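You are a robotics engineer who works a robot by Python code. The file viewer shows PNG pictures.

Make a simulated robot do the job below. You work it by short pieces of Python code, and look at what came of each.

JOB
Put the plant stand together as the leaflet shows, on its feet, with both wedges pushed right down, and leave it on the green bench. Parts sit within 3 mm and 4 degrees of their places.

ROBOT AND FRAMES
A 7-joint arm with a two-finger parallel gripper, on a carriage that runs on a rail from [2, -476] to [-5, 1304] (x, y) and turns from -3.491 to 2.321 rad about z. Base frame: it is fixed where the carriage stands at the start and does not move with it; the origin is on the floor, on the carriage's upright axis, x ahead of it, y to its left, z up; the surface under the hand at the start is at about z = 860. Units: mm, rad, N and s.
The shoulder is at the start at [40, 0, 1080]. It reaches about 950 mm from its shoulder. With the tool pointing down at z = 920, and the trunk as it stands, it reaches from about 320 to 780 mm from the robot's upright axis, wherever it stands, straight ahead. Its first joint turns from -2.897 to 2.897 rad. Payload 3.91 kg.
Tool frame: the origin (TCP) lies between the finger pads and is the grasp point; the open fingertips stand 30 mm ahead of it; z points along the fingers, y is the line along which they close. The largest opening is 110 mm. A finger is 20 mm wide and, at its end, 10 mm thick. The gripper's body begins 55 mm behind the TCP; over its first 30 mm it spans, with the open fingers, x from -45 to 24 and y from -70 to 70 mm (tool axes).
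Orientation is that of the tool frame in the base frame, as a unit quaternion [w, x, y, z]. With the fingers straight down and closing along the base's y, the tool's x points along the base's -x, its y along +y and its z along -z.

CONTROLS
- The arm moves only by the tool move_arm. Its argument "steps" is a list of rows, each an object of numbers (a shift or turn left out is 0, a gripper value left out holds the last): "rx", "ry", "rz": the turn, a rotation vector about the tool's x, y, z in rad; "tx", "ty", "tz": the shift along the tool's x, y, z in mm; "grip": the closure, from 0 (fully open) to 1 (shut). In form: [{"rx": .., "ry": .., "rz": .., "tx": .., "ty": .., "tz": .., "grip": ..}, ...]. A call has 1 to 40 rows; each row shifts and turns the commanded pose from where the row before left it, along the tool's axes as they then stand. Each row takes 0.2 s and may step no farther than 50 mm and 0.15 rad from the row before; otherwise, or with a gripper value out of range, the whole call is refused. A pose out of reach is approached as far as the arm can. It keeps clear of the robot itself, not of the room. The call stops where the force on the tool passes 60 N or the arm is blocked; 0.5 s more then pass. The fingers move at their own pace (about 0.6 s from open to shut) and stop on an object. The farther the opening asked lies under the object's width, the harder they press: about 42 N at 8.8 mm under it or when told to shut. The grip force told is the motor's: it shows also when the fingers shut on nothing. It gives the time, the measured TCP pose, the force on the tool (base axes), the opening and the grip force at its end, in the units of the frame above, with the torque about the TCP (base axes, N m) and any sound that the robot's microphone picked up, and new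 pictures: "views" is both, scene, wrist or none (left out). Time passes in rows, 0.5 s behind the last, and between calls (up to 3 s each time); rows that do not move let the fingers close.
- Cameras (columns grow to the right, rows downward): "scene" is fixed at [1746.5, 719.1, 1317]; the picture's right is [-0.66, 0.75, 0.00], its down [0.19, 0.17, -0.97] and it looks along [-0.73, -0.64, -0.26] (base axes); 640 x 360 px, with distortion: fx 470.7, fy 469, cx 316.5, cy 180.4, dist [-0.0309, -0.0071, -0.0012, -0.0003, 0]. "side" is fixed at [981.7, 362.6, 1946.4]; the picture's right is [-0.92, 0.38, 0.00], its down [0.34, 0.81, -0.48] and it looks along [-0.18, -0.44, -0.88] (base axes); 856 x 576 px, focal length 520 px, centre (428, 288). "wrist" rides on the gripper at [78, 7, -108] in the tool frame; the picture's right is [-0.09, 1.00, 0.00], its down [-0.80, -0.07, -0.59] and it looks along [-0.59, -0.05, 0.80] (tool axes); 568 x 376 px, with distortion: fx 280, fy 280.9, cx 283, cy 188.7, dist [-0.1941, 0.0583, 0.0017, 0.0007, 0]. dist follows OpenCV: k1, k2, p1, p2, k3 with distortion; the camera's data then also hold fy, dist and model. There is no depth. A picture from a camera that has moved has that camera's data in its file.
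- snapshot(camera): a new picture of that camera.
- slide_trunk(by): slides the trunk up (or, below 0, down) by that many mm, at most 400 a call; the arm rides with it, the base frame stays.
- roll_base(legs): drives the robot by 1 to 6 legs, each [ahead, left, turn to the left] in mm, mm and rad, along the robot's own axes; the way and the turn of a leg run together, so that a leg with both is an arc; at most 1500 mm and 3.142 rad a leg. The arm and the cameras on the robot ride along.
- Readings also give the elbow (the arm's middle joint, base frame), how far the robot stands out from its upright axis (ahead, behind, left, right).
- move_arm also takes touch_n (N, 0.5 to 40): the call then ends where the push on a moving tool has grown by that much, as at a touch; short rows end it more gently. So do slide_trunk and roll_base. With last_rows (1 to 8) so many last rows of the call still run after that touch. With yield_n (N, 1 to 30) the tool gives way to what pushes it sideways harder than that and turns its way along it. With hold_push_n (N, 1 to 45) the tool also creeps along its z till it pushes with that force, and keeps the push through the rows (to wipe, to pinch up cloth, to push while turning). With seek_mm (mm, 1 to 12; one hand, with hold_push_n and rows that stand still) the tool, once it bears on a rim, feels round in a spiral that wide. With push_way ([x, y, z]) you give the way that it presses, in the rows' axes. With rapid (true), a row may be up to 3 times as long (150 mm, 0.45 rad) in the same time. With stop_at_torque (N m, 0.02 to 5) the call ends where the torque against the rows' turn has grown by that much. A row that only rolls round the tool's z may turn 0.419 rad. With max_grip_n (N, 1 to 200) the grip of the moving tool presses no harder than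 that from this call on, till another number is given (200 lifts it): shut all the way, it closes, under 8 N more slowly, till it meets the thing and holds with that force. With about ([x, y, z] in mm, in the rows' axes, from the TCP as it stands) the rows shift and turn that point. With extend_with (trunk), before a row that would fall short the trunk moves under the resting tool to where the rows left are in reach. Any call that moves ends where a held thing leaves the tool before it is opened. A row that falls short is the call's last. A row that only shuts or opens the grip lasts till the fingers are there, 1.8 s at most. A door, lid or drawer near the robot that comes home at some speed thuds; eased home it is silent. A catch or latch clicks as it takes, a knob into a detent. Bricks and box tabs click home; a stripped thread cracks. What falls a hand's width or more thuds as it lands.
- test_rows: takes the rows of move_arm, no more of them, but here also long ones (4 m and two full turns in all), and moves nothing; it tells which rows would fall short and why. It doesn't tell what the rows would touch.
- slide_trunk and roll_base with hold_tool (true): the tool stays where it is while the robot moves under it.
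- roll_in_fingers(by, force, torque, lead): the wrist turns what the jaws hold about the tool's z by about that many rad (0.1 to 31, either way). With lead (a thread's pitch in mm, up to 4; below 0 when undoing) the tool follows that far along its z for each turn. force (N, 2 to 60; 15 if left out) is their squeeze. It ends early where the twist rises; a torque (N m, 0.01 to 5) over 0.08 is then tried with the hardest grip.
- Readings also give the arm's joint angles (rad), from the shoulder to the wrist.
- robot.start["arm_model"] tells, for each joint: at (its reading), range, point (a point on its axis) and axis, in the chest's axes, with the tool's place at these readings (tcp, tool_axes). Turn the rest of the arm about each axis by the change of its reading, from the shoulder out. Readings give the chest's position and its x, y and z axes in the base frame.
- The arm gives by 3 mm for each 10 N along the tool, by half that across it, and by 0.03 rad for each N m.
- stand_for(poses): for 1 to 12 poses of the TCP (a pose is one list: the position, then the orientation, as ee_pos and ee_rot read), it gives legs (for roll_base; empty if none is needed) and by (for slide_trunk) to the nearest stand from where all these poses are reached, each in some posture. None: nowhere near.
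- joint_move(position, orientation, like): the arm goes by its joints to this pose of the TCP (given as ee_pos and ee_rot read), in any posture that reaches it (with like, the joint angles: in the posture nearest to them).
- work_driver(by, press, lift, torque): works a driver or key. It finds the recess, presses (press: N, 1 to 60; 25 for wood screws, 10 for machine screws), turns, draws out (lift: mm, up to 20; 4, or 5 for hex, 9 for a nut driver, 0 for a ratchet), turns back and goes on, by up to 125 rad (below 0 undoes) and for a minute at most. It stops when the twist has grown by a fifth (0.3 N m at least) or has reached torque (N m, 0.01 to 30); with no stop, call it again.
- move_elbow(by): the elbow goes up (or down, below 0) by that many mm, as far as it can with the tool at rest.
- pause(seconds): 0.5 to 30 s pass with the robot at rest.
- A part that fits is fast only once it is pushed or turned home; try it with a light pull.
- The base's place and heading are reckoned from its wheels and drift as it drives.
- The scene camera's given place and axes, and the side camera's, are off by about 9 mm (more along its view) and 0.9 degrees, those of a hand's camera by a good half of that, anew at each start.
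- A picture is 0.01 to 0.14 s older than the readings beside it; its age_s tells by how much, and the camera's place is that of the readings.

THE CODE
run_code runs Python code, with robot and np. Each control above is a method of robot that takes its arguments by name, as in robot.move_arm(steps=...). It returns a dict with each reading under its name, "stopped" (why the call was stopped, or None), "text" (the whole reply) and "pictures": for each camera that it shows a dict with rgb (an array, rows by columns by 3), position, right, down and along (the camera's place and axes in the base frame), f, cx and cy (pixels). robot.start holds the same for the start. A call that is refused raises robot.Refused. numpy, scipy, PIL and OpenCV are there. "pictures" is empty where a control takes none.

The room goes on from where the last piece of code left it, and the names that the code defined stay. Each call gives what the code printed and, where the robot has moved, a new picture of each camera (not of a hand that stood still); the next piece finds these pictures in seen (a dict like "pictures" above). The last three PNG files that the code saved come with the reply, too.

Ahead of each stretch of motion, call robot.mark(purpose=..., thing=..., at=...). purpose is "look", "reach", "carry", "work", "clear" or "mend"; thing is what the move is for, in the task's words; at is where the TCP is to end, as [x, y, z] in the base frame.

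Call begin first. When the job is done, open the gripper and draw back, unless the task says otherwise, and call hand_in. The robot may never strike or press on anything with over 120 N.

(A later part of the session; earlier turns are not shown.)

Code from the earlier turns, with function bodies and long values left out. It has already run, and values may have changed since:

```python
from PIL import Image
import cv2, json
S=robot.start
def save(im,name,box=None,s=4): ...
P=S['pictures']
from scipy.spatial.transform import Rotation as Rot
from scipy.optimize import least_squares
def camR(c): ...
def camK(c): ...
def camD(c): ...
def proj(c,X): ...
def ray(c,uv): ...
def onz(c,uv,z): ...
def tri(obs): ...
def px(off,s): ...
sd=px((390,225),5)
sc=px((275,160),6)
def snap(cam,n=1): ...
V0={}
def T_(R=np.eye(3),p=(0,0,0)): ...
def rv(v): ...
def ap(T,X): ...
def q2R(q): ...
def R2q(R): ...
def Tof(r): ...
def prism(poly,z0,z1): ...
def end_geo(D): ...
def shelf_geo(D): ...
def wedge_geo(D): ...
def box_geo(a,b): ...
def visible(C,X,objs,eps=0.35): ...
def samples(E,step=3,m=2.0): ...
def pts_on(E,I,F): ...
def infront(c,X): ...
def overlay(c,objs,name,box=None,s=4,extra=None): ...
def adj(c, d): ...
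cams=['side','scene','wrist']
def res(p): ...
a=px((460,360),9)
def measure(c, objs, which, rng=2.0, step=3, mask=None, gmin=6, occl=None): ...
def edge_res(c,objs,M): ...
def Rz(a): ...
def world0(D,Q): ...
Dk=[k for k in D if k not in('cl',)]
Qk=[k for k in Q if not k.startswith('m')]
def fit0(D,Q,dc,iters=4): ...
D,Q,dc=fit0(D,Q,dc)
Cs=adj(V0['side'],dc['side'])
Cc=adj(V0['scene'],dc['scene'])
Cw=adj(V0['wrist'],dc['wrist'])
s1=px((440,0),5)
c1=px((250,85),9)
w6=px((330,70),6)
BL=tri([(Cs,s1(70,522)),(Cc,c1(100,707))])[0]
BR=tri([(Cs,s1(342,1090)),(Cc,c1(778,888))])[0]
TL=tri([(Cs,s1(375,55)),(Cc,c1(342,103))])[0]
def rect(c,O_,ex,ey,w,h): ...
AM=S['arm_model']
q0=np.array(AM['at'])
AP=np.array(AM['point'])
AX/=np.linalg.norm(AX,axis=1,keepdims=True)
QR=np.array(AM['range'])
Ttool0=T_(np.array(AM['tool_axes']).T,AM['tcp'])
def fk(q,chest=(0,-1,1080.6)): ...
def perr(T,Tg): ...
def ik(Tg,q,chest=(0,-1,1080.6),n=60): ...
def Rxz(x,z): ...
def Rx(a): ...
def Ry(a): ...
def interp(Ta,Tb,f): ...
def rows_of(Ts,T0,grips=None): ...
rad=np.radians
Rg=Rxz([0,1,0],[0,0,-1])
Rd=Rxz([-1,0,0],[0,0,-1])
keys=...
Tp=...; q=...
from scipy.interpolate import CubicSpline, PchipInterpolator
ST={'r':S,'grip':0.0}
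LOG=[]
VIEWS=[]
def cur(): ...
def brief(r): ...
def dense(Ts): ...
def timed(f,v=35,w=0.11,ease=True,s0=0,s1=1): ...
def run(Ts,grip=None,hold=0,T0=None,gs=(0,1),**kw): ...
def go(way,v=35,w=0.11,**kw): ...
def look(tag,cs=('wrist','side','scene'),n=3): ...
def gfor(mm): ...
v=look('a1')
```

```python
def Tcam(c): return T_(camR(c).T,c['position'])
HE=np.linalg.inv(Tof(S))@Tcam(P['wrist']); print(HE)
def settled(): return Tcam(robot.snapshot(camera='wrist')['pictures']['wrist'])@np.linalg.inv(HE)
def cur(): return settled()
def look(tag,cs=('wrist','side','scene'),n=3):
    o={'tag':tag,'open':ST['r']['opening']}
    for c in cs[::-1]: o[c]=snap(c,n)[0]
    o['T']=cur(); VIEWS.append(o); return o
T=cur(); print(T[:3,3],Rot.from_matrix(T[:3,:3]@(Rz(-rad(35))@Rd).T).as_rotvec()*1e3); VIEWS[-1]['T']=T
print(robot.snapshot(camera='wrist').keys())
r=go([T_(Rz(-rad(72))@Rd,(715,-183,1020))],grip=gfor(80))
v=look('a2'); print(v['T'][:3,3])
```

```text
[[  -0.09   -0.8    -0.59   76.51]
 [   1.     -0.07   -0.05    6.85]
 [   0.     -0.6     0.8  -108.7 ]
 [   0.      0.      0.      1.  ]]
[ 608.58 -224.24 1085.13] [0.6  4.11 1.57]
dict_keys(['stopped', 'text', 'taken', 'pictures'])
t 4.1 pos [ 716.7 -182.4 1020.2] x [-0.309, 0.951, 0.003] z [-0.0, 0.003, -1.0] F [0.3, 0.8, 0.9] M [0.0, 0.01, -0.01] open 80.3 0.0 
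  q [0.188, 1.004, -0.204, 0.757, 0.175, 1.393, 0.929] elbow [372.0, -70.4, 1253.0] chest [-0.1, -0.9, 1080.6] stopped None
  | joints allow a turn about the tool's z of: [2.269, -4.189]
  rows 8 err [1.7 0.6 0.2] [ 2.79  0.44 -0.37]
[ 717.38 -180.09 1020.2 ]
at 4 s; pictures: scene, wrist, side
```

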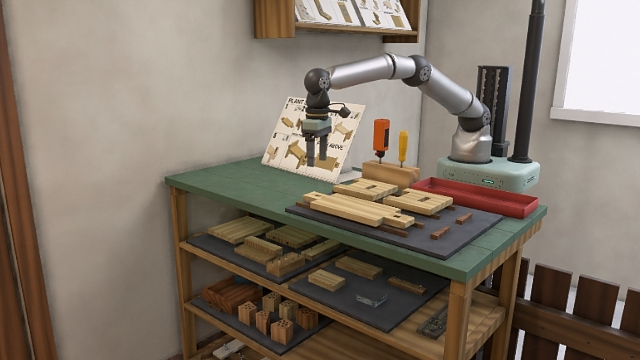

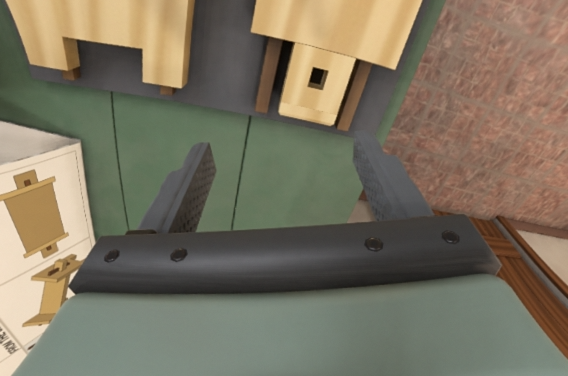

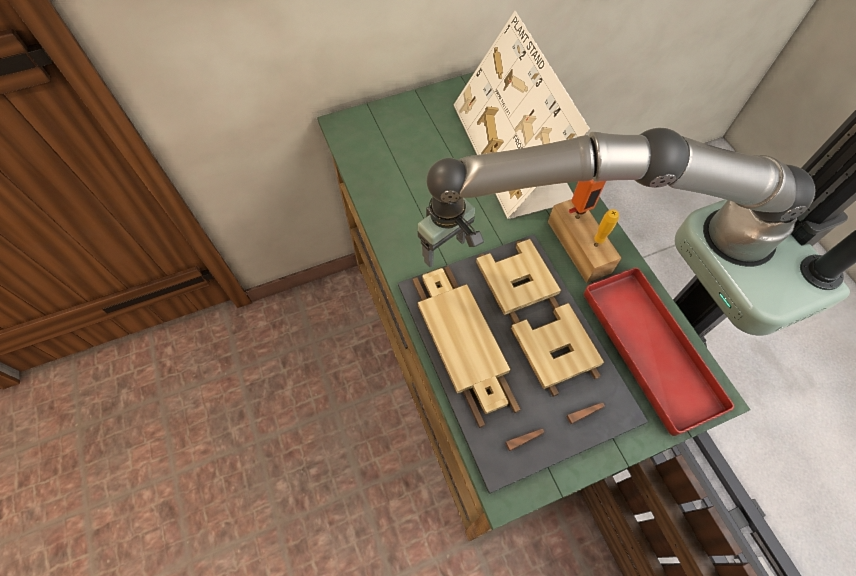

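```python
HE[:3,3]=[78,7,-108]
for v in VIEWS: v['T']=Tcam(v['wrist'])@np.linalg.inv(HE); print(v['tag'],v['T'][:3,3])
def gmask(op):
    m=np.zeros((376,568),np.uint8)
    cv2.fillPoly(m,[np.array([(0,376),(0,300),(60,272),(92,232),(465,210),(500,262),(510,275),(568,330),(568,376)])],1)
    c=dict(P['wrist']); c['position']=HE[:3,3]; c['right'],c['down'],c['along']=HE[:3,:3].T; c=adj(c,dc['wrist'])
    for s in(-1,1):
        X=[(x,s*(op/2+y),z) for x in(-11,11) for y,z in[(-1,31),(11,31),(15,5),(22,0),(24,-55),(-1,-55)]]
        cv2.fillConvexPoly(m,cv2.convexHull(np.round(proj(c,X)).astype(np.int32)),1)
    return cv2.dilate(m,np.ones((7,7),np.uint8))>0
def fitall(D,Q,dc,views,iters=3,rng=1.5,pv=None,sp=(0.4,0.7)):
    # views: list of (camera name, picture, mask, objects used)
    wi=[i for i,v in enumerate(views) if v[0]=='wrist']; pv=pv if pv is not None else np.zeros((len(views),6))
    for it in range(iters):
        O=world0(D,Q)
        Ms=[measure(adj(c,dc[n]+pv[i]),O,use,rng=rng if it>0 else 2*rng,mask=m) for i,(n,c,m,use) in enumerate(views)]
        n0=18+len(Dk)+len(Qk)
        def unp(p):
            d=dict(D);q=dict(Q); d.update(zip(Dk,p[18:18+len(Dk)])); q.update(zip(Qk,p[18+len(Dk):n0])); e=np.zeros((len(views),6)); e[wi]=p[n0:].reshape(-1,6)
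            return d,q,{c:p[6*i:6*i+6] for i,c in enumerate(cams)},e
        p0=np.r_[np.concatenate([dc[c] for c in cams]),[D[k] for k in Dk],[Q[k] for k in Qk],pv[wi].ravel()]
        def res(p):
            d,q,c_,e=unp(p); O=world0(d,q)
            r=[edge_res(adj(c,c_[n]+e[i]),O,Ms[i])/0.4 for i,(n,c,m,use) in enumerate(views)]
            for c,s in zip(cams,[1,1,.55]): r.append(c_[c]/(np.array([4.5,4.5,7,9,9,9])*s))
            r.append((p[18:n0]-p0[18:n0])/8); r.append((e[wi]/np.repeat(sp,3)).ravel())
            return np.concatenate(r)
        o=least_squares(res,p0,loss='soft_l1',x_scale='jac',max_nfev=12); D,Q,dc,pv=unp(o.x)
        print(it,round(o.cost,1),len(o.fun),np.std(o.fun)*0.4)
    sd_=np.sqrt(np.diag(np.linalg.inv(o.jac.T@o.jac)))
    print({k:round(float(v),2) for k,v in D.items()}); print({k:round(float(v),3) for k,v in Q.items()}); print(dc); print(pv[wi]); print('sd',sd_[12:18],dict(zip(Qk,sd_[18+len(Dk):n0].round(2).tolist())))
    return D,Q,dc,pv
FV=[('side',V0['side'],None,range(5)),('scene',V0['scene'],None,range(5))]+[('wrist',v['wrist'],gmask(v['open']),range(5)) for v in VIEWS]
overlay(adj(VIEWS[-1]['wrist'],dc['wrist']),world0(D,Q),'a.png',(0,0,440,150),3.5)
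D,Q,dc,pv=fitall(D,Q,dc,FV,iters=4)
overlay(adj(VIEWS[-1]['wrist'],dc['wrist']+pv[-1]),world0(D,Q),'b.png',(240,0,430,140),8)
```

```text
start [ 462.89 -292.76 1103.4 ]
a1 [ 609.71 -225.21 1085.82]
a2 [ 717.69 -181.55 1020.9 ]
0 1194.5 2511 0.6934657570899392
1 174.9 2546 0.17506112206254554
2 174.4 2574 0.17290135989590935
3 172.5 2575 0.1721036759831684
{'W': 142.19, 'H': 152.57, 't': 17.58, 'nw': 71.08, 'nh': 28.53, 'mw': 51.21, 'mh': 18.71, 'mu': 95.88, 'SW': 120.56, 'SL': 223.09, 'st': 17.68, 'tw': 49.56, 'tl': 63.74, 'tt': 18.03, 'hw': 11.42, 'h0': 15.66, 'h1': 32.88, 'cl': 8.0, 'cw': 2.38, 'ct': 2.02, 'wl': 78.24, 'w0': 18.56, 'w1': 8.39, 'wt': 11.7}
{'Ax': 562.724, 'Ay': -187.243, 'Aa': 0.002, 'Bx': 562.251, 'By': 0.669, 'Ba': 0.0, 'Sx': 743.982, 'Sy': -19.307, 'Sa': 0.0, 'zb': 876.865, 'zm': 864.412, 'w1x': 752.767, 'w1y': 238.925, 'w1a': 3.211, 'w2x': 611.627, 'w2y': 238.599, 'w2a': 3.21, 'mx0': 462.0, 'mx1': 824.0, 'my0': -212.0, 'my1': 292.0}
{'side': array([ 3.72,  1.73, -5.13, -5.47, -4.45,  0.18]), 'scene': array([-3.26,  8.34,  2.97, -9.44,  3.54, -5.58]), 'wrist': array([ 1.37,  1.01, -1.85,  6.02, -0.74, -1.73])}
[[-0.15 -0.36 -0.03 -0.04  0.19 -0.3 ]
 [ 1.9   0.05  3.62  0.09  0.35 -0.49]
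 [-0.26  0.3  -1.82  0.03 -0.77  1.66]]
sd [1.07 1.82 2.53 1.38 1.86 2.23] {'Ax': 1.03, 'Ay': 0.97, 'Aa': 0.0, 'Bx': 1.32, 'By': 1.41, 'Ba': 0.0, 'Sx': 1.18, 'Sy': 1.35, 'Sa': 0.0, 'zb': 2.94, 'zm': 2.98, 'w1x': 1.86, 'w1y': 2.17, 'w1a': 0.01, 'w2x': 2.22, 'w2y': 2.18, 'w2a': 0.02}
at 4 s; pictures: a.png, b.png
```

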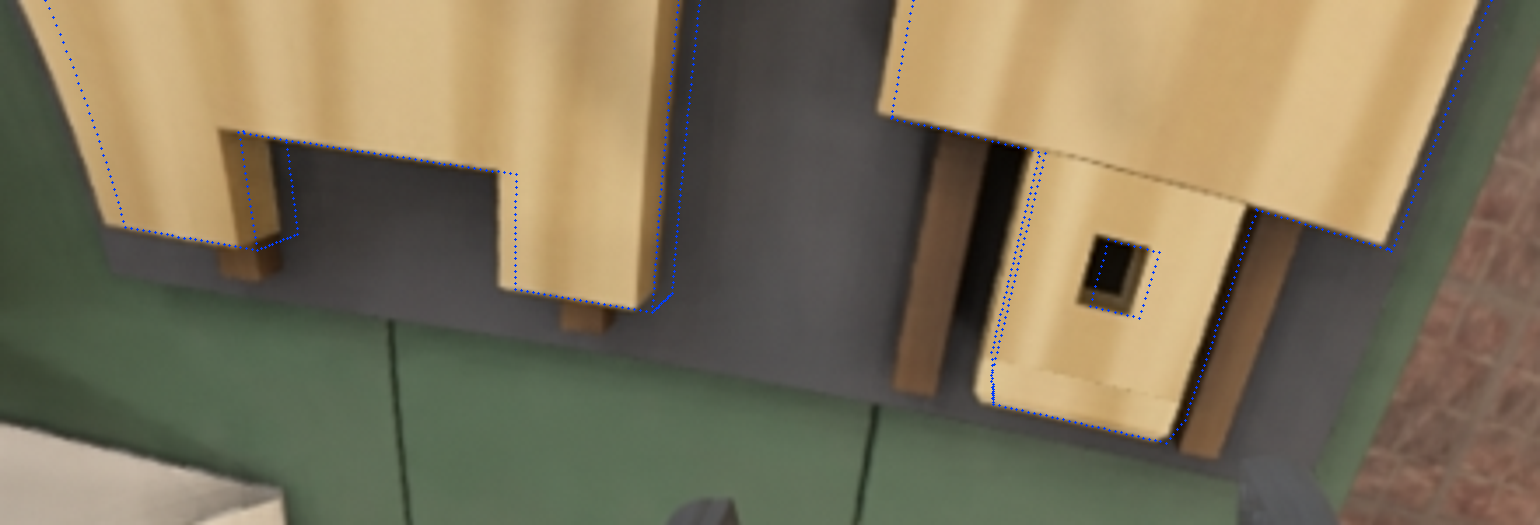

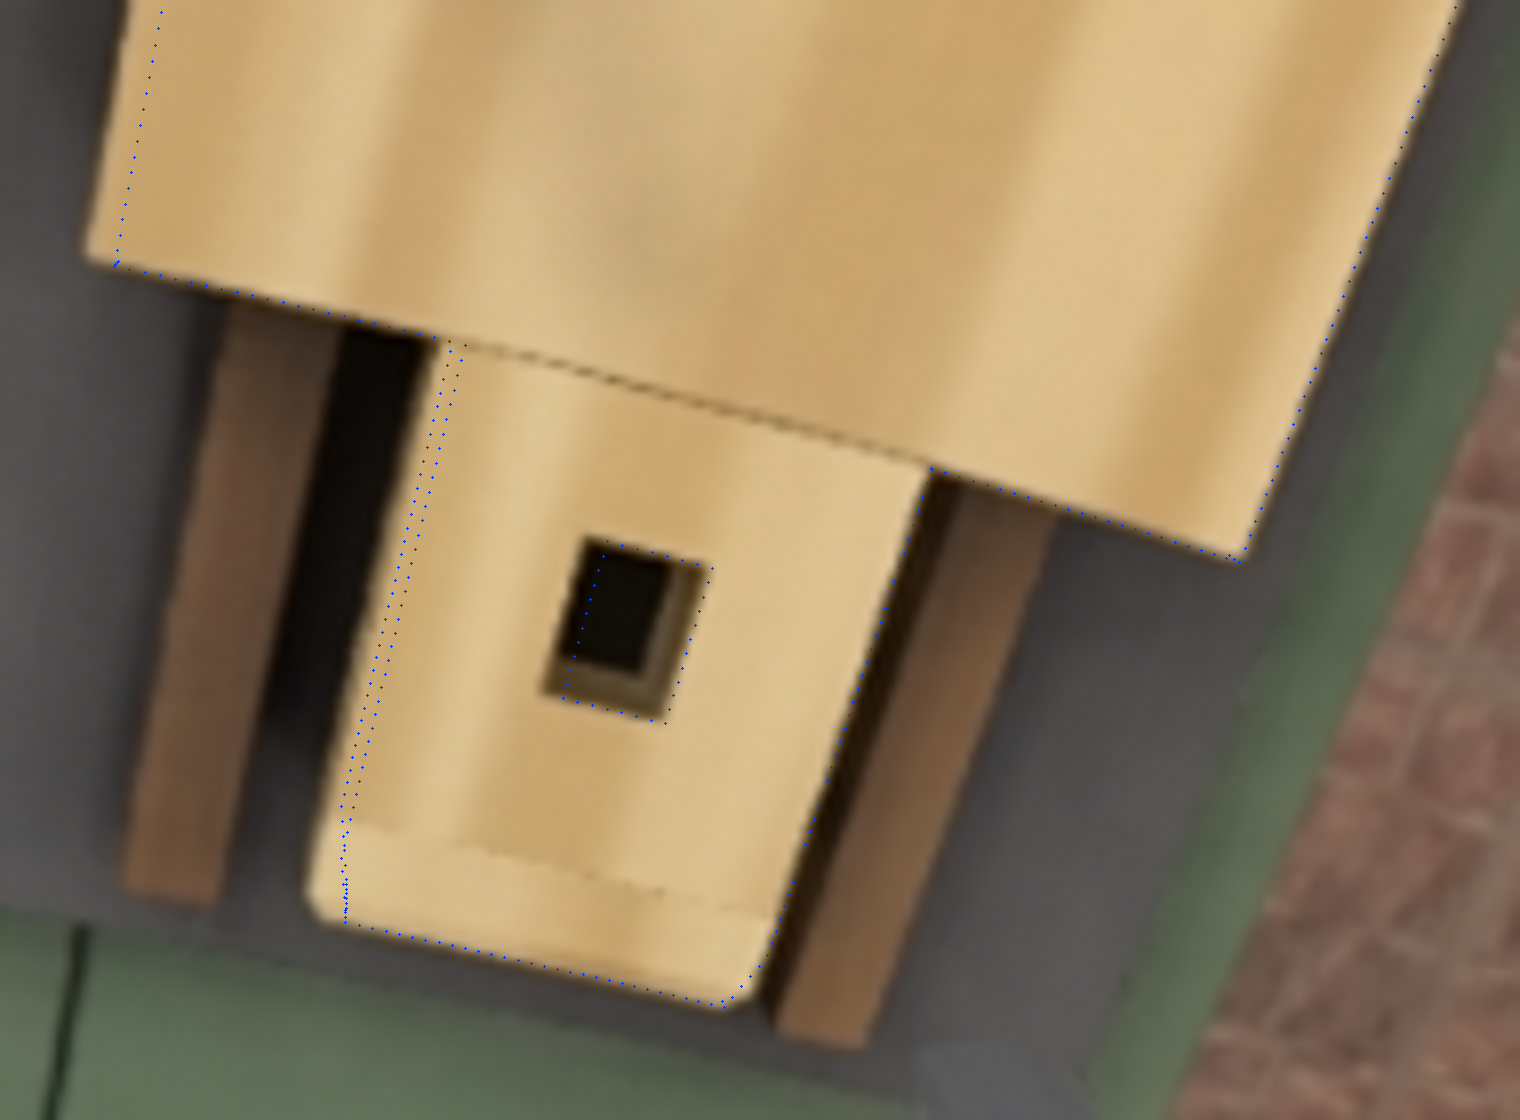

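```python
def align(c,d0,O,use,mask,rngs=(7,5,3,2,1.5),prior=(5,10),verbose=True):
    e=np.zeros(6)
    for rg in rngs:
        M=measure(adj(c,d0+e),O,use,rng=rg,mask=mask,gmin=25 if rg>2.5 else 8)
        o=least_squares(lambda p:np.r_[edge_res(adj(c,d0+p),O,M)/(0.25*rg),p/np.repeat(prior,3)],e,loss='soft_l1'); e=o.x
    if verbose: print('align',e,len(o.fun),np.std(o.fun)*0.25*rg)
    return e
D.update(W=141.5,H=151.5,SW=121.3,SL=222.5,tw=50.6,hw=12.8,h0=15.5,h1=32,cl=3,cw=2.5,ct=2.5,tl=63,wl=81,w0=18.2,w1=7.7)
pv=np.zeros((len(FV),6))
for i,(n,c,m,use) in enumerate(FV):
    if n=='wrist': pv[i]=align(c,dc[n],world0(D,Q),use,m)
D,Q,dc,pv=fitall(D,Q,dc,FV,iters=4,pv=pv,rng=1.2)
overlay(adj(VIEWS[-1]['wrist'],dc['wrist']+pv[-1]),world0(D,Q),'a.png',(0,0,440,150),3.5)
overlay(adj(VIEWS[1]['wrist'],dc['wrist']+pv[-2]),world0(D,Q),'b.png',(280,0,568,170),5)
```

```text
align [-1.1   0.37  2.48  3.45  4.26  0.88] 562 0.18237442355823125
align [-1.56  0.06  5.53  2.82 11.59  2.09] 265 0.200629425394299
align [ 2.49 -2.16  3.38 -1.07 -0.23 -2.55] 227 0.27609385316321894
0 579.1 2608 0.4363510109318461
1 110.5 2667 0.11965422141263896
2 110.3 2678 0.11929352667939919
3 110.4 2677 0.11948292971647234
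{'W': 140.9, 'H': 150.96, 't': 17.33, 'nw': 70.5, 'nh': 28.08, 'mw': 50.82, 'mh': 18.53, 'mu': 94.85, 'SW': 120.53, 'SL': 221.35, 'st': 17.5, 'tw': 50.56, 'tl': 62.35, 'tt': 17.93, 'hw': 13.02, 'h0': 15.43, 'h1': 32.18, 'cl': 3.0, 'cw': 2.51, 'ct': 1.92, 'wl': 80.96, 'w0': 18.24, 'w1': 7.91, 'wt': 11.64}
{'Ax': 561.906, 'Ay': -187.128, 'Aa': 0.003, 'Bx': 561.201, 'By': -1.1, 'Ba': 0.003, 'Sx': 742.167, 'Sy': -20.438, 'Sa': 0.005, 'zb': 881.684, 'zm': 869.257, 'w1x': 750.059, 'w1y': 235.252, 'w1a': 3.211, 'w2x': 609.568, 'w2y': 234.61, 'w2a': 3.209, 'mx0': 462.0, 'mx1': 824.0, 'my0': -212.0, 'my1': 292.0}
{'side': array([ 4.38, -0.06,  2.61, -4.77, -3.04, -3.28]), 'scene': array([-2.9 ,  4.01, 13.72, -9.49,  3.84, -7.22]), 'wrist': array([ 2.18,  1.37, -2.05,  3.25,  0.41, -3.06])}
[[ 0.04  0.03 -0.29  0.42 -0.06 -0.03]
 [ 0.05  0.35 -0.   -0.59  0.36  0.24]
 [-0.04 -0.34  0.25  0.15 -0.27 -0.26]]
sd [1.01 1.77 2.39 1.28 1.75 2.16] {'Ax': 0.88, 'Ay': 1.0, 'Aa': 0.0, 'Bx': 1.22, 'By': 1.59, 'Ba': 0.0, 'Sx': 1.15, 'Sy': 1.5, 'Sa': 0.0, 'zb': 2.79, 'zm': 2.81, 'w1x': 1.84, 'w1y': 2.46, 'w1a': 0.01, 'w2x': 2.16, 'w2y': 2.47, 'w2a': 0.01}
at 4 s; pictures: a.png, b.png
```

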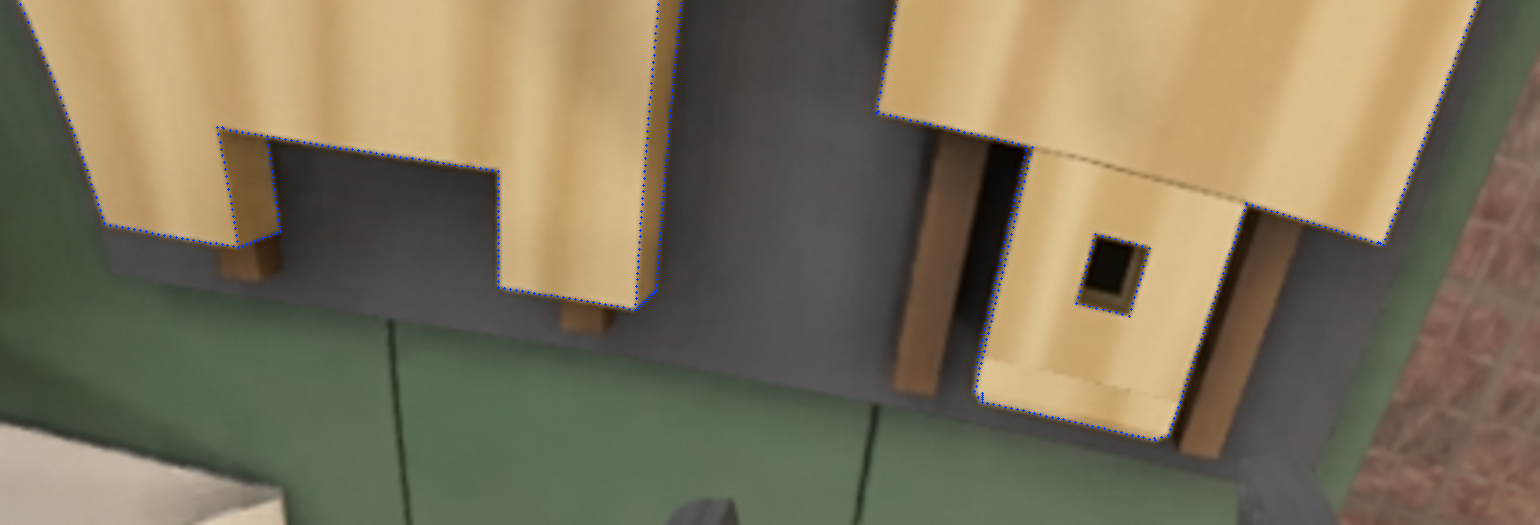

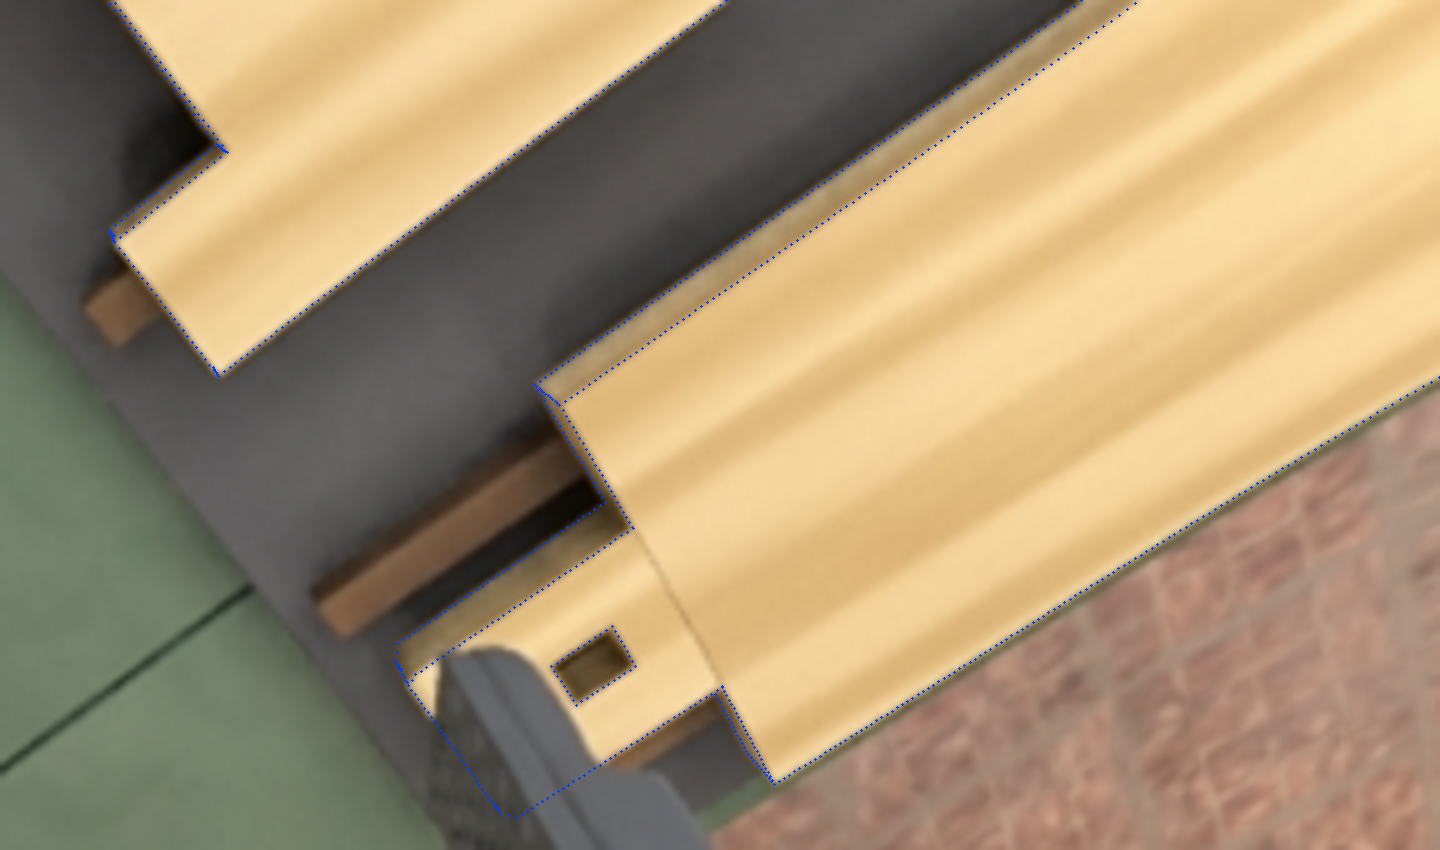

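```python
def toolcam(pic=None,d=None):
    c=dict(pic if pic is not None else P['wrist']); c['position']=HE[:3,3]; c['right'],c['down'],c['along']=HE[:3,:3].T; return adj(c,dc['wrist'] if d is None else d)
ims=[]
for v in VIEWS:
    c=toolcam(v['wrist']); row=[]
    for s in(-1,1):
        X=np.array([(x,s*(v['open']/2+y),z) for x in(-10,10) for y in(0,10) for z in (30,)]+[(x,s*v['open']/2,z) for x in(-10,10) for z in (20,10,0,-10)])
        u=proj(c,X[:4]).mean(0); box=(int(u[0]-28),120,int(u[0]+28),190); print(v['tag'],s,box,proj(c,X[:4]).round(1).tolist())
        I=np.array(Image.fromarray((255*(c['f32']/255)**0.7).astype(np.uint8)).crop(box).resize((448,560),Image.BICUBIC))
        for q in (proj(c,X)+0.5-box[:2])*8: cv2.circle(I,(int(q[0]),int(q[1])),3,(255,0,0),1)
        row.append(I)
    ims.append(np.vstack(row))
Image.fromarray(np.hstack(ims)).save('a.png')
```

```text
start -1 (151, 120, 207, 190) [[191.4, 174.7], [176.3, 176.0], [182.4, 145.9], [166.6, 147.6]]
start 1 (354, 120, 410, 190) [[372.5, 162.0], [388.8, 161.0], [375.7, 131.2], [393.0, 130.3]]
a1 -1 (162, 120, 218, 190) [[202.8, 173.8], [187.5, 175.1], [194.6, 144.7], [178.3, 146.4]]
a1 1 (341, 120, 397, 190) [[360.3, 162.7], [376.7, 161.7], [362.6, 131.8], [380.2, 130.9]]
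a2 -1 (174, 120, 230, 190) [[214.4, 172.9], [198.7, 174.1], [206.8, 143.5], [190.2, 145.1]]
a2 1 (329, 120, 385, 190) [[348.0, 163.5], [364.6, 162.4], [349.6, 132.6], [367.3, 131.6]]
at 4 s; pictures: a.png
```

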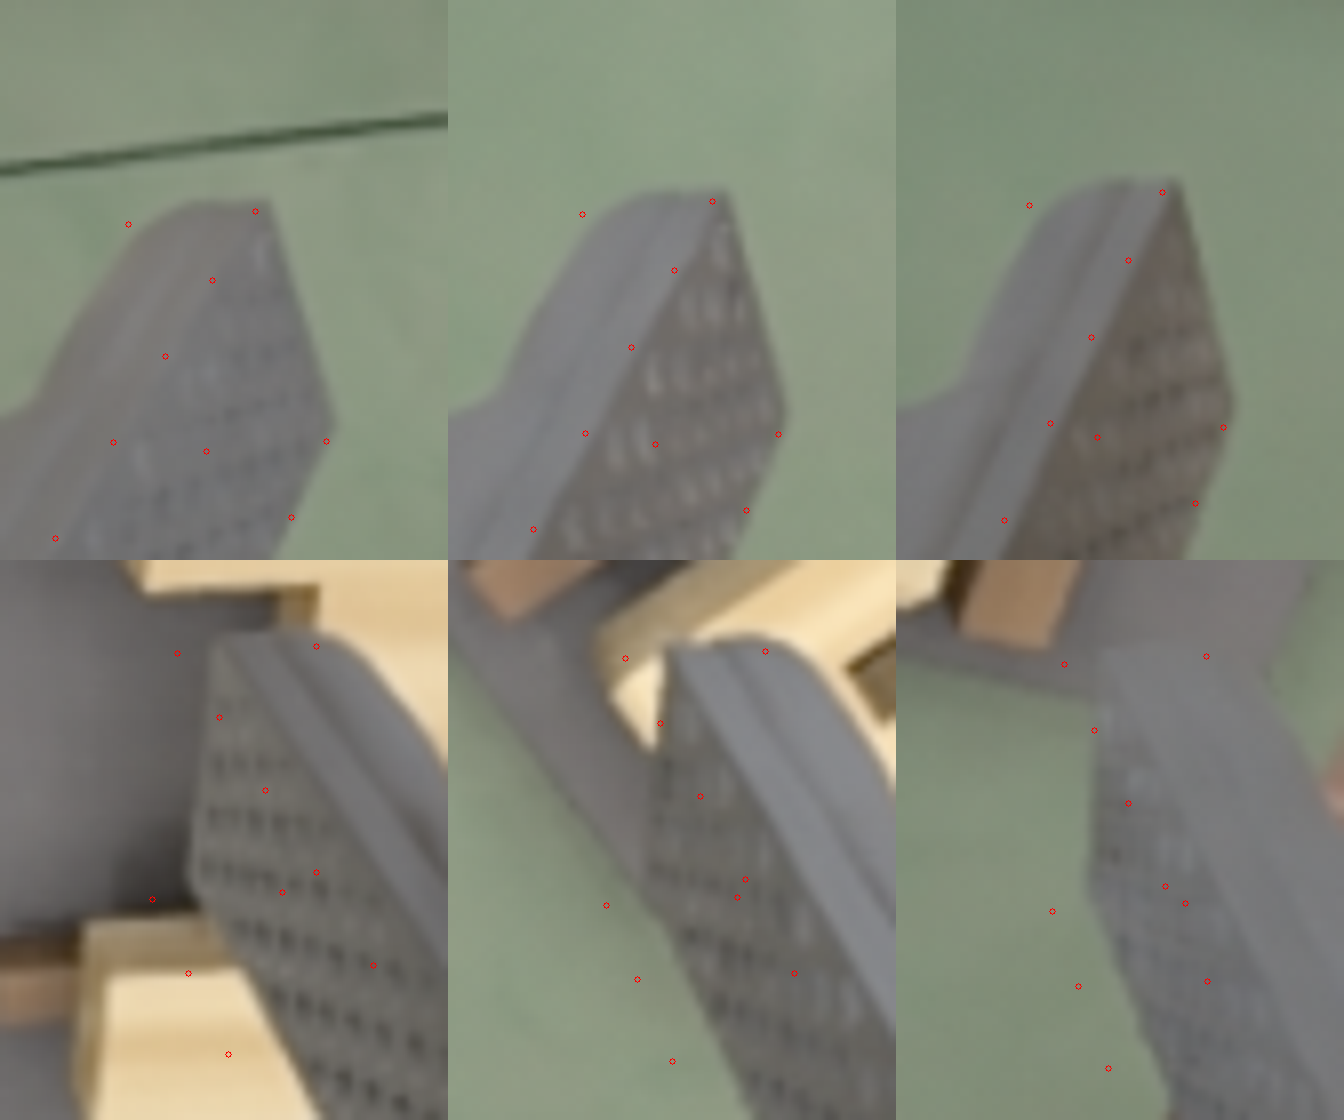

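```python
FO=[(109.9,-1,10,184.25,144.4),(109.9,-1,-10,192.6,172.0),(95,-1,10,196.4,143.0),(95,-1,-10,204.25,171.0),(80.1,-1,10,208.9,141.75),(80.1,-1,-10,216.1,170.1),
(109.9,1,10,380.1,128.75),(109.9,1,-10,377.0,159.5),(95,1,10,367.5,130.1),(95,1,-10,365.0,160.5),(80.1,1,10,353.9,130.75),(80.1,1,-10,352.25,161.1)]
FO=np.array(FO); FX=np.c_[FO[:,2],FO[:,1]*FO[:,0]/2,np.full(len(FO),30)]
def fing_res(d): return (proj(toolcam(d=d),FX)-FO[:,3:]).ravel()/0.7
import inspect
def fitall(D,Q,dc,views,iters=3,rng=1.5,pv=None,sp=(0.4,0.7)):
    wi=[i for i,v in enumerate(views) if v[0]=='wrist']; pv=pv if pv is not None else np.zeros((len(views),6))
    for it in range(iters):
        O=world0(D,Q)
        Ms=[measure(adj(c,dc[n]+pv[i]),O,use,rng=rng,mask=m) for i,(n,c,m,use) in enumerate(views)]
        n0=18+len(Dk)+len(Qk)
        def unp(p):
            d=dict(D);q=dict(Q); d.update(zip(Dk,p[18:18+len(Dk)])); q.update(zip(Qk,p[18+len(Dk):n0])); e=np.zeros((len(views),6)); e[wi]=p[n0:].reshape(-1,6)
            return d,q,{c:p[6*i:6*i+6] for i,c in enumerate(cams)},e
        p0=np.r_[np.concatenate([dc[c] for c in cams]),[D[k] for k in Dk],[Q[k] for k in Qk],pv[wi].ravel()]
        def res(p):
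            d,q,c_,e=unp(p); O=world0(d,q)
            r=[edge_res(adj(c,c_[n]+e[i]),O,Ms[i])/0.4 for i,(n,c,m,use) in enumerate(views)]
            for c,s in zip(cams,[1,1,.55]): r.append(c_[c]/(np.array([4.5,4.5,7,9,9,9])*s))
            r.append((p[18:n0]-p0[18:n0])/8); r.append((e[wi]/np.repeat(sp,3)).ravel()); r.append(fing_res(c_['wrist']))
            return np.concatenate(r)
        o=least_squares(res,p0,loss='soft_l1',x_scale='jac',max_nfev=15); D,Q,dc,pv=unp(o.x)
        print(it,round(o.cost,1),len(o.fun),np.std(o.fun)*0.4)
    sd_=np.sqrt(np.diag(np.linalg.inv(o.jac.T@o.jac)))
    print({k:round(float(v),2) for k,v in D.items()}); print({k:round(float(v),3) for k,v in Q.items()}); print(dc); print(pv[wi]); print('sd',sd_[12:18],dict(zip(Qk,sd_[18+len(Dk):n0].round(2).tolist()))); print('fing',fing_res(dc['wrist'])*0.7)
    return D,Q,dc,pv
D,Q,dc,pv=fitall(D,Q,dc,FV,iters=2,pv=pv,rng=1.2)
```

```text
0 119.8 2686 0.1265281970097764
1 117.9 2662 0.12645361578275802
{'W': 139.69, 'H': 149.71, 't': 17.19, 'nw': 69.9, 'nh': 27.85, 'mw': 50.38, 'mh': 18.38, 'mu': 94.06, 'SW': 119.47, 'SL': 219.49, 'st': 17.35, 'tw': 50.11, 'tl': 61.81, 'tt': 17.78, 'hw': 12.91, 'h0': 15.31, 'h1': 31.92, 'cl': 3.0, 'cw': 2.49, 'ct': 1.92, 'wl': 80.93, 'w0': 18.07, 'w1': 7.75, 'wt': 11.55}
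{'Ax': 562.123, 'Ay': -189.676, 'Aa': 0.005, 'Bx': 561.044, 'By': -5.195, 'Ba': 0.005, 'Sx': 740.486, 'Sy': -24.017, 'Sa': 0.007, 'zb': 882.642, 'zm': 870.28, 'w1x': 747.797, 'w1y': 229.494, 'w1a': 3.212, 'w2x': 608.427, 'w2y': 228.591, 'w2a': 3.212, 'mx0': 462.0, 'mx1': 824.0, 'my0': -212.0, 'my1': 292.0}
{'side': array([ 6.34, -2.44, 13.31, -4.38, -4.23, -5.05]), 'scene': array([-1.31,  2.99, 27.68, -9.49,  2.04, -7.7 ]), 'wrist': array([ 0.24,  2.35,  0.54,  3.48,  1.41, -4.84])}
[[ 0.06 -0.17 -0.25  0.58  0.04 -0.05]
 [ 0.15  0.08 -0.03 -0.28  0.4   0.23]
 [ 0.14  0.07  0.21 -0.06 -0.19 -0.29]]
sd [0.25 0.28 0.43 1.29 1.29 1.54] {'Ax': 0.34, 'Ay': 0.35, 'Aa': 0.0, 'Bx': 0.52, 'By': 0.64, 'Ba': 0.0, 'Sx': 0.62, 'Sy': 0.57, 'Sa': 0.0, 'zb': 0.7, 'zm': 0.77, 'w1x': 1.18, 'w1y': 1.21, 'w1a': 0.01, 'w2x': 1.61, 'w2y': 1.24, 'w2a': 0.01}
fing [-0.32 -1.06  0.21  0.78 -0.08 -0.9   0.27  0.85  0.07 -0.88  0.34  0.82  0.31  0.06 -0.16  0.66 -0.32 -0.66 -0.57  0.38 -0.12 -0.62 -0.36  0.52]
at 4 s; pictures: none, as the robot has not moved
```

```python
Rg1=Rz(0.006)@Rg
r=go([T_(Rg1,(741.5,-176,950))],grip=gfor(70),v=30)
v=look('a3'); print(v['T'][:3,3],Rot.from_matrix(v['T'][:3,:3]@Rg1.T).as_rotvec()*1e3)
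FV.append(('wrist',v['wrist'],gmask(v['open']),range(5)))
e=align(v['wrist'],dc['wrist'],world0(D,Q),range(5),FV[-1][2],rngs=(4,2,1.5))
pv=np.vstack([pv,e])
D,Q,dc,pv=fitall(D,Q,dc,FV,iters=2,pv=pv,rng=1.3)
overlay(adj(v['wrist'],dc['wrist']+pv[-1]),world0(D,Q),'a.png',(0,0,460,200),3.3)
```

```text
t 5.8 pos [ 739.8 -177.8  948.9] x [-0.01, 1.0, -0.008] z [0.0, -0.008, -1.0] F [-0.6, 0.2, -0.4] M [0.0, 0.0, 0.02] open 70.2 0.0 
  q [0.171, 1.168, -0.244, 0.637, 0.223, 1.353, 1.243] elbow [397.1, -69.6, 1195.4] chest [-0.3, -1.0, 1080.6] stopped None
  | joints allow a turn about the tool's z of: [1.92, -4.538]
  rows 4 err [-1.7 -1.8 -1.1] [-8.48 -0.03  3.89]
[ 740.22 -177.16  949.1 ] [-3.66  1.48  3.92]
align [ 1.21 -0.04 -0.27 -0.51  2.53  1.93] 241 0.17073115995239754
0 134.8 2900 0.12986450015210946
1 136.0 2906 0.13025802581310664
{'W': 139.51, 'H': 149.59, 't': 17.26, 'nw': 69.89, 'nh': 27.81, 'mw': 50.46, 'mh': 18.38, 'mu': 93.98, 'SW': 119.27, 'SL': 219.37, 'st': 17.21, 'tw': 49.93, 'tl': 61.75, 'tt': 17.82, 'hw': 13.0, 'h0': 15.26, 'h1': 31.97, 'cl': 3.0, 'cw': 2.42, 'ct': 1.92, 'wl': 80.93, 'w0': 18.05, 'w1': 7.7, 'wt': 11.54}
{'Ax': 561.811, 'Ay': -189.631, 'Aa': 0.006, 'Bx': 560.665, 'By': -5.269, 'Ba': 0.005, 'Sx': 739.966, 'Sy': -24.035, 'Sa': 0.007, 'zb': 882.941, 'zm': 870.578, 'w1x': 747.207, 'w1y': 229.312, 'w1a': 3.213, 'w2x': 607.844, 'w2y': 228.329, 'w2a': 3.212, 'mx0': 462.0, 'mx1': 824.0, 'my0': -212.0, 'my1': 292.0}
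{'side': array([ 6.62, -2.04, 13.98, -3.87, -4.08, -5.58]), 'scene': array([-0.56,  3.2 , 28.97, -9.12,  1.79, -8.02]), 'wrist': array([ 0.18,  2.44,  0.5 ,  4.09,  1.83, -4.97])}
[[ 0.11 -0.13 -0.27  0.63  0.01 -0.09]
 [ 0.1  -0.05  0.03 -0.22  0.21 -0.06]
 [-0.21  0.03  0.22 -0.06 -0.63 -0.66]
 [ 1.07  0.06 -0.11 -0.02  0.72  0.83]]
sd [0.24 0.25 0.43 0.98 1.17 1.47] {'Ax': 0.34, 'Ay': 0.33, 'Aa': 0.0, 'Bx': 0.52, 'By': 0.56, 'Ba': 0.0, 'Sx': 0.62, 'Sy': 0.46, 'Sa': 0.0, 'zb': 0.61, 'zm': 0.68, 'w1x': 1.17, 'w1y': 1.08, 'w1a': 0.01, 'w2x': 1.6, 'w2y': 1.13, 'w2a': 0.01}
fing [-0.29 -1.06  0.22  0.78 -0.06 -0.9   0.27  0.85  0.09 -0.87  0.35  0.83  0.26  0.1  -0.21  0.69 -0.36 -0.62 -0.61  0.41 -0.15 -0.58 -0.4   0.55]
at 6 s; pictures: scene, wrist, side, a.png
```

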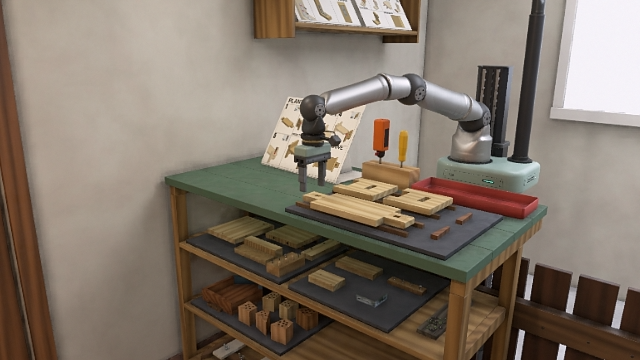

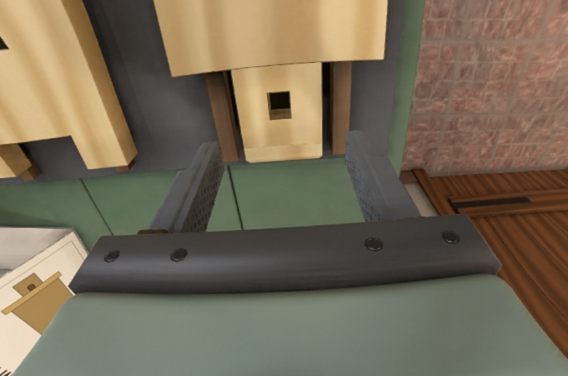

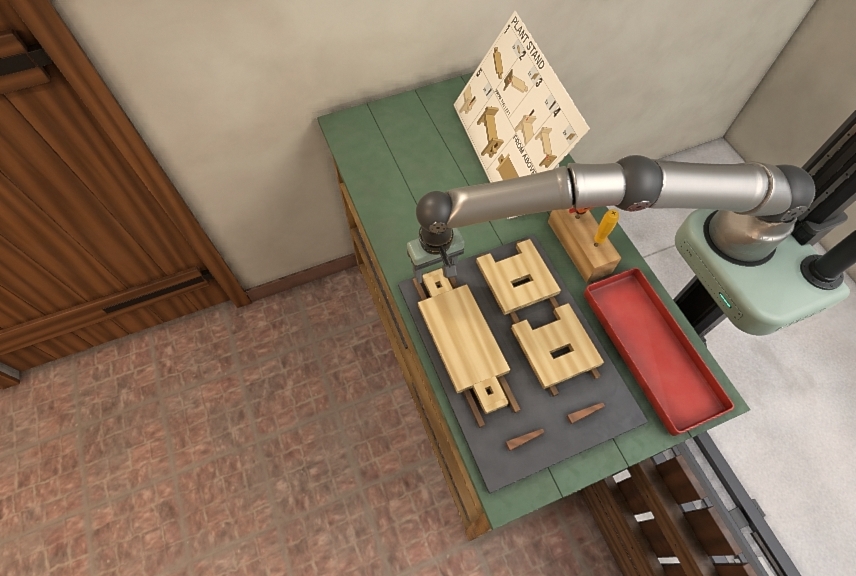

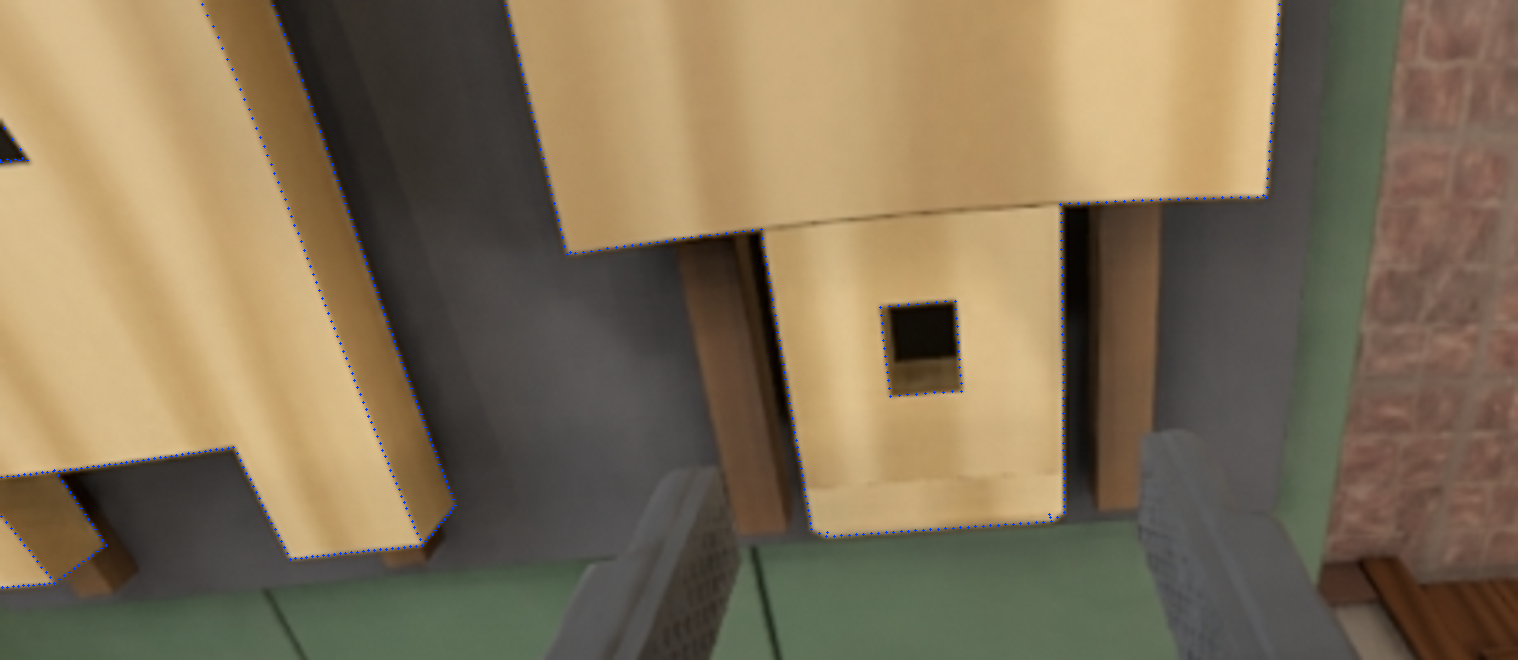

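```python
c=adj(v['wrist'],dc['wrist']+pv[-1]); O=world0(D,Q); Si=np.linalg.inv(O[2][0])
save(c['rgb'],'a.png',(235,80,335,170),12)
k=px((0,0),3.3)
print(ap(Si,onz(c,[k(893,363),k(955,358)],Q['zb']))+[0,D['SL']/2,0])
print(ap(Si,onz(c,[k(890,396),k(961,392),k(882,306),k(956,301),k(815,488),k(1058,474)],Q['zb']+17.5))+[0,D['SL']/2,0])
```

```text
[[ -6.72 -32.14  -8.61]
 [  5.58 -32.08  -8.61]]
[[ -6.51 -31.91   8.89]
 [  6.38 -32.16   8.89]
 [ -6.17 -15.1    8.89]
 [  6.62 -15.25   8.89]
 [-22.93 -49.51   8.89]
 [ 23.8  -50.13   8.89]]
at 6 s; pictures: a.png
```

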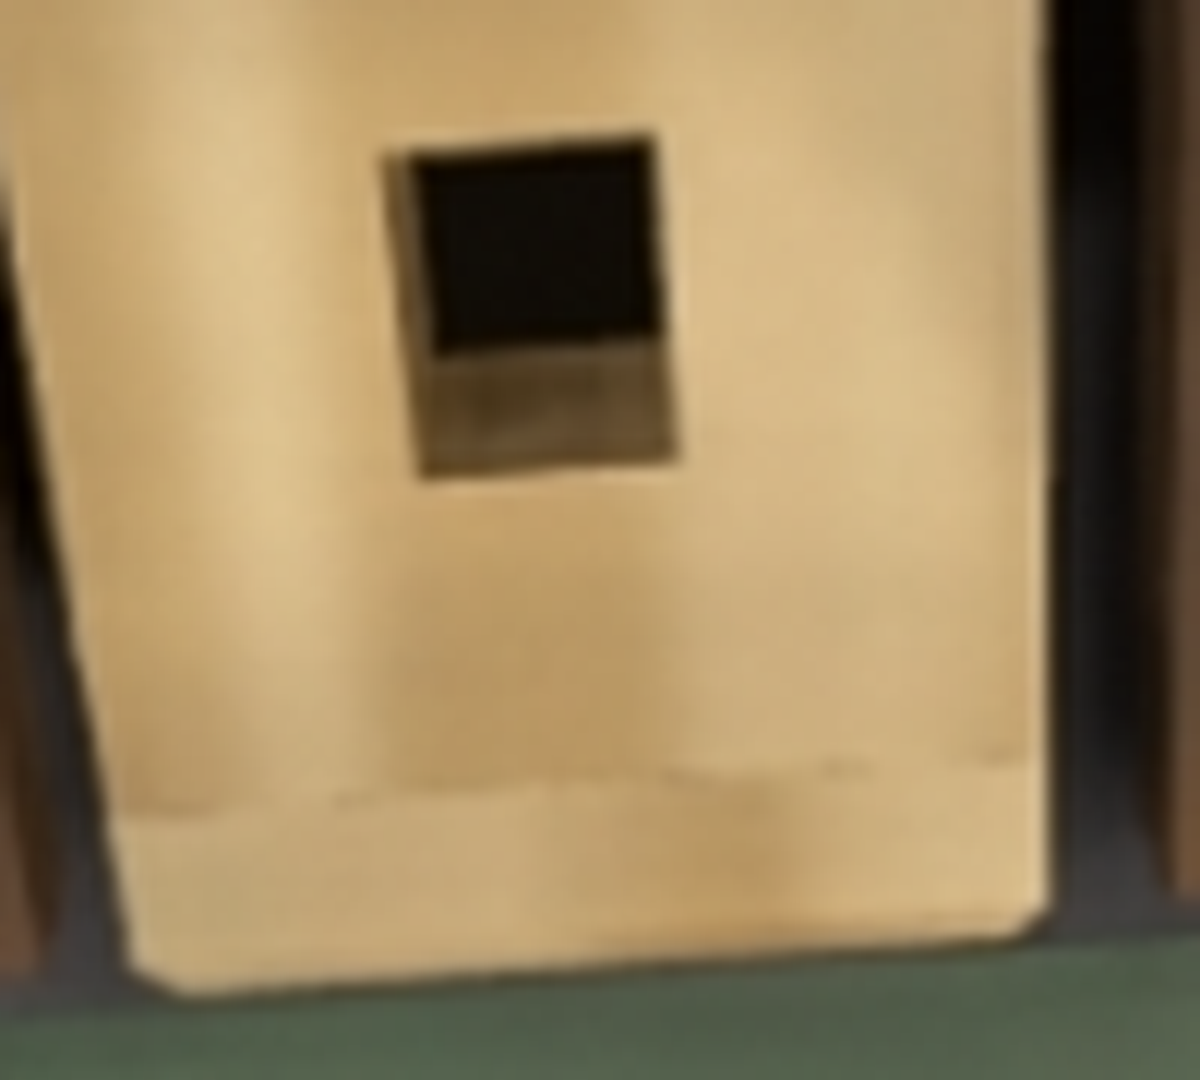

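```python
r=go([T_(Rg1,(740.4,-178,914.6))],v=15,touch_n=8)
T=cur(); print(T[:3,3])
```

```text
t 7.6 pos [ 741.9 -178.9  916. ] x [-0.011, 1.0, -0.001] z [0.007, -0.001, -1.0] F [-0.6, -0.1, 0.1] M [0.01, -0.01, -0.01] open 70.2 0.1 
  q [0.176, 1.201, -0.237, 0.663, 0.23, 1.288, 1.234] elbow [399.3, -72.6, 1180.6] chest [-0.3, -1.0, 1080.6] stopped None
  | joints allow a turn about the tool's z of: [1.92, -4.538]
  rows 4 err [ 1.5 -0.9  1.4] [-1.39 -7.08  5.32]
[ 741.78 -179.06  915.51]
at 8 s; pictures: scene, wrist, side
```

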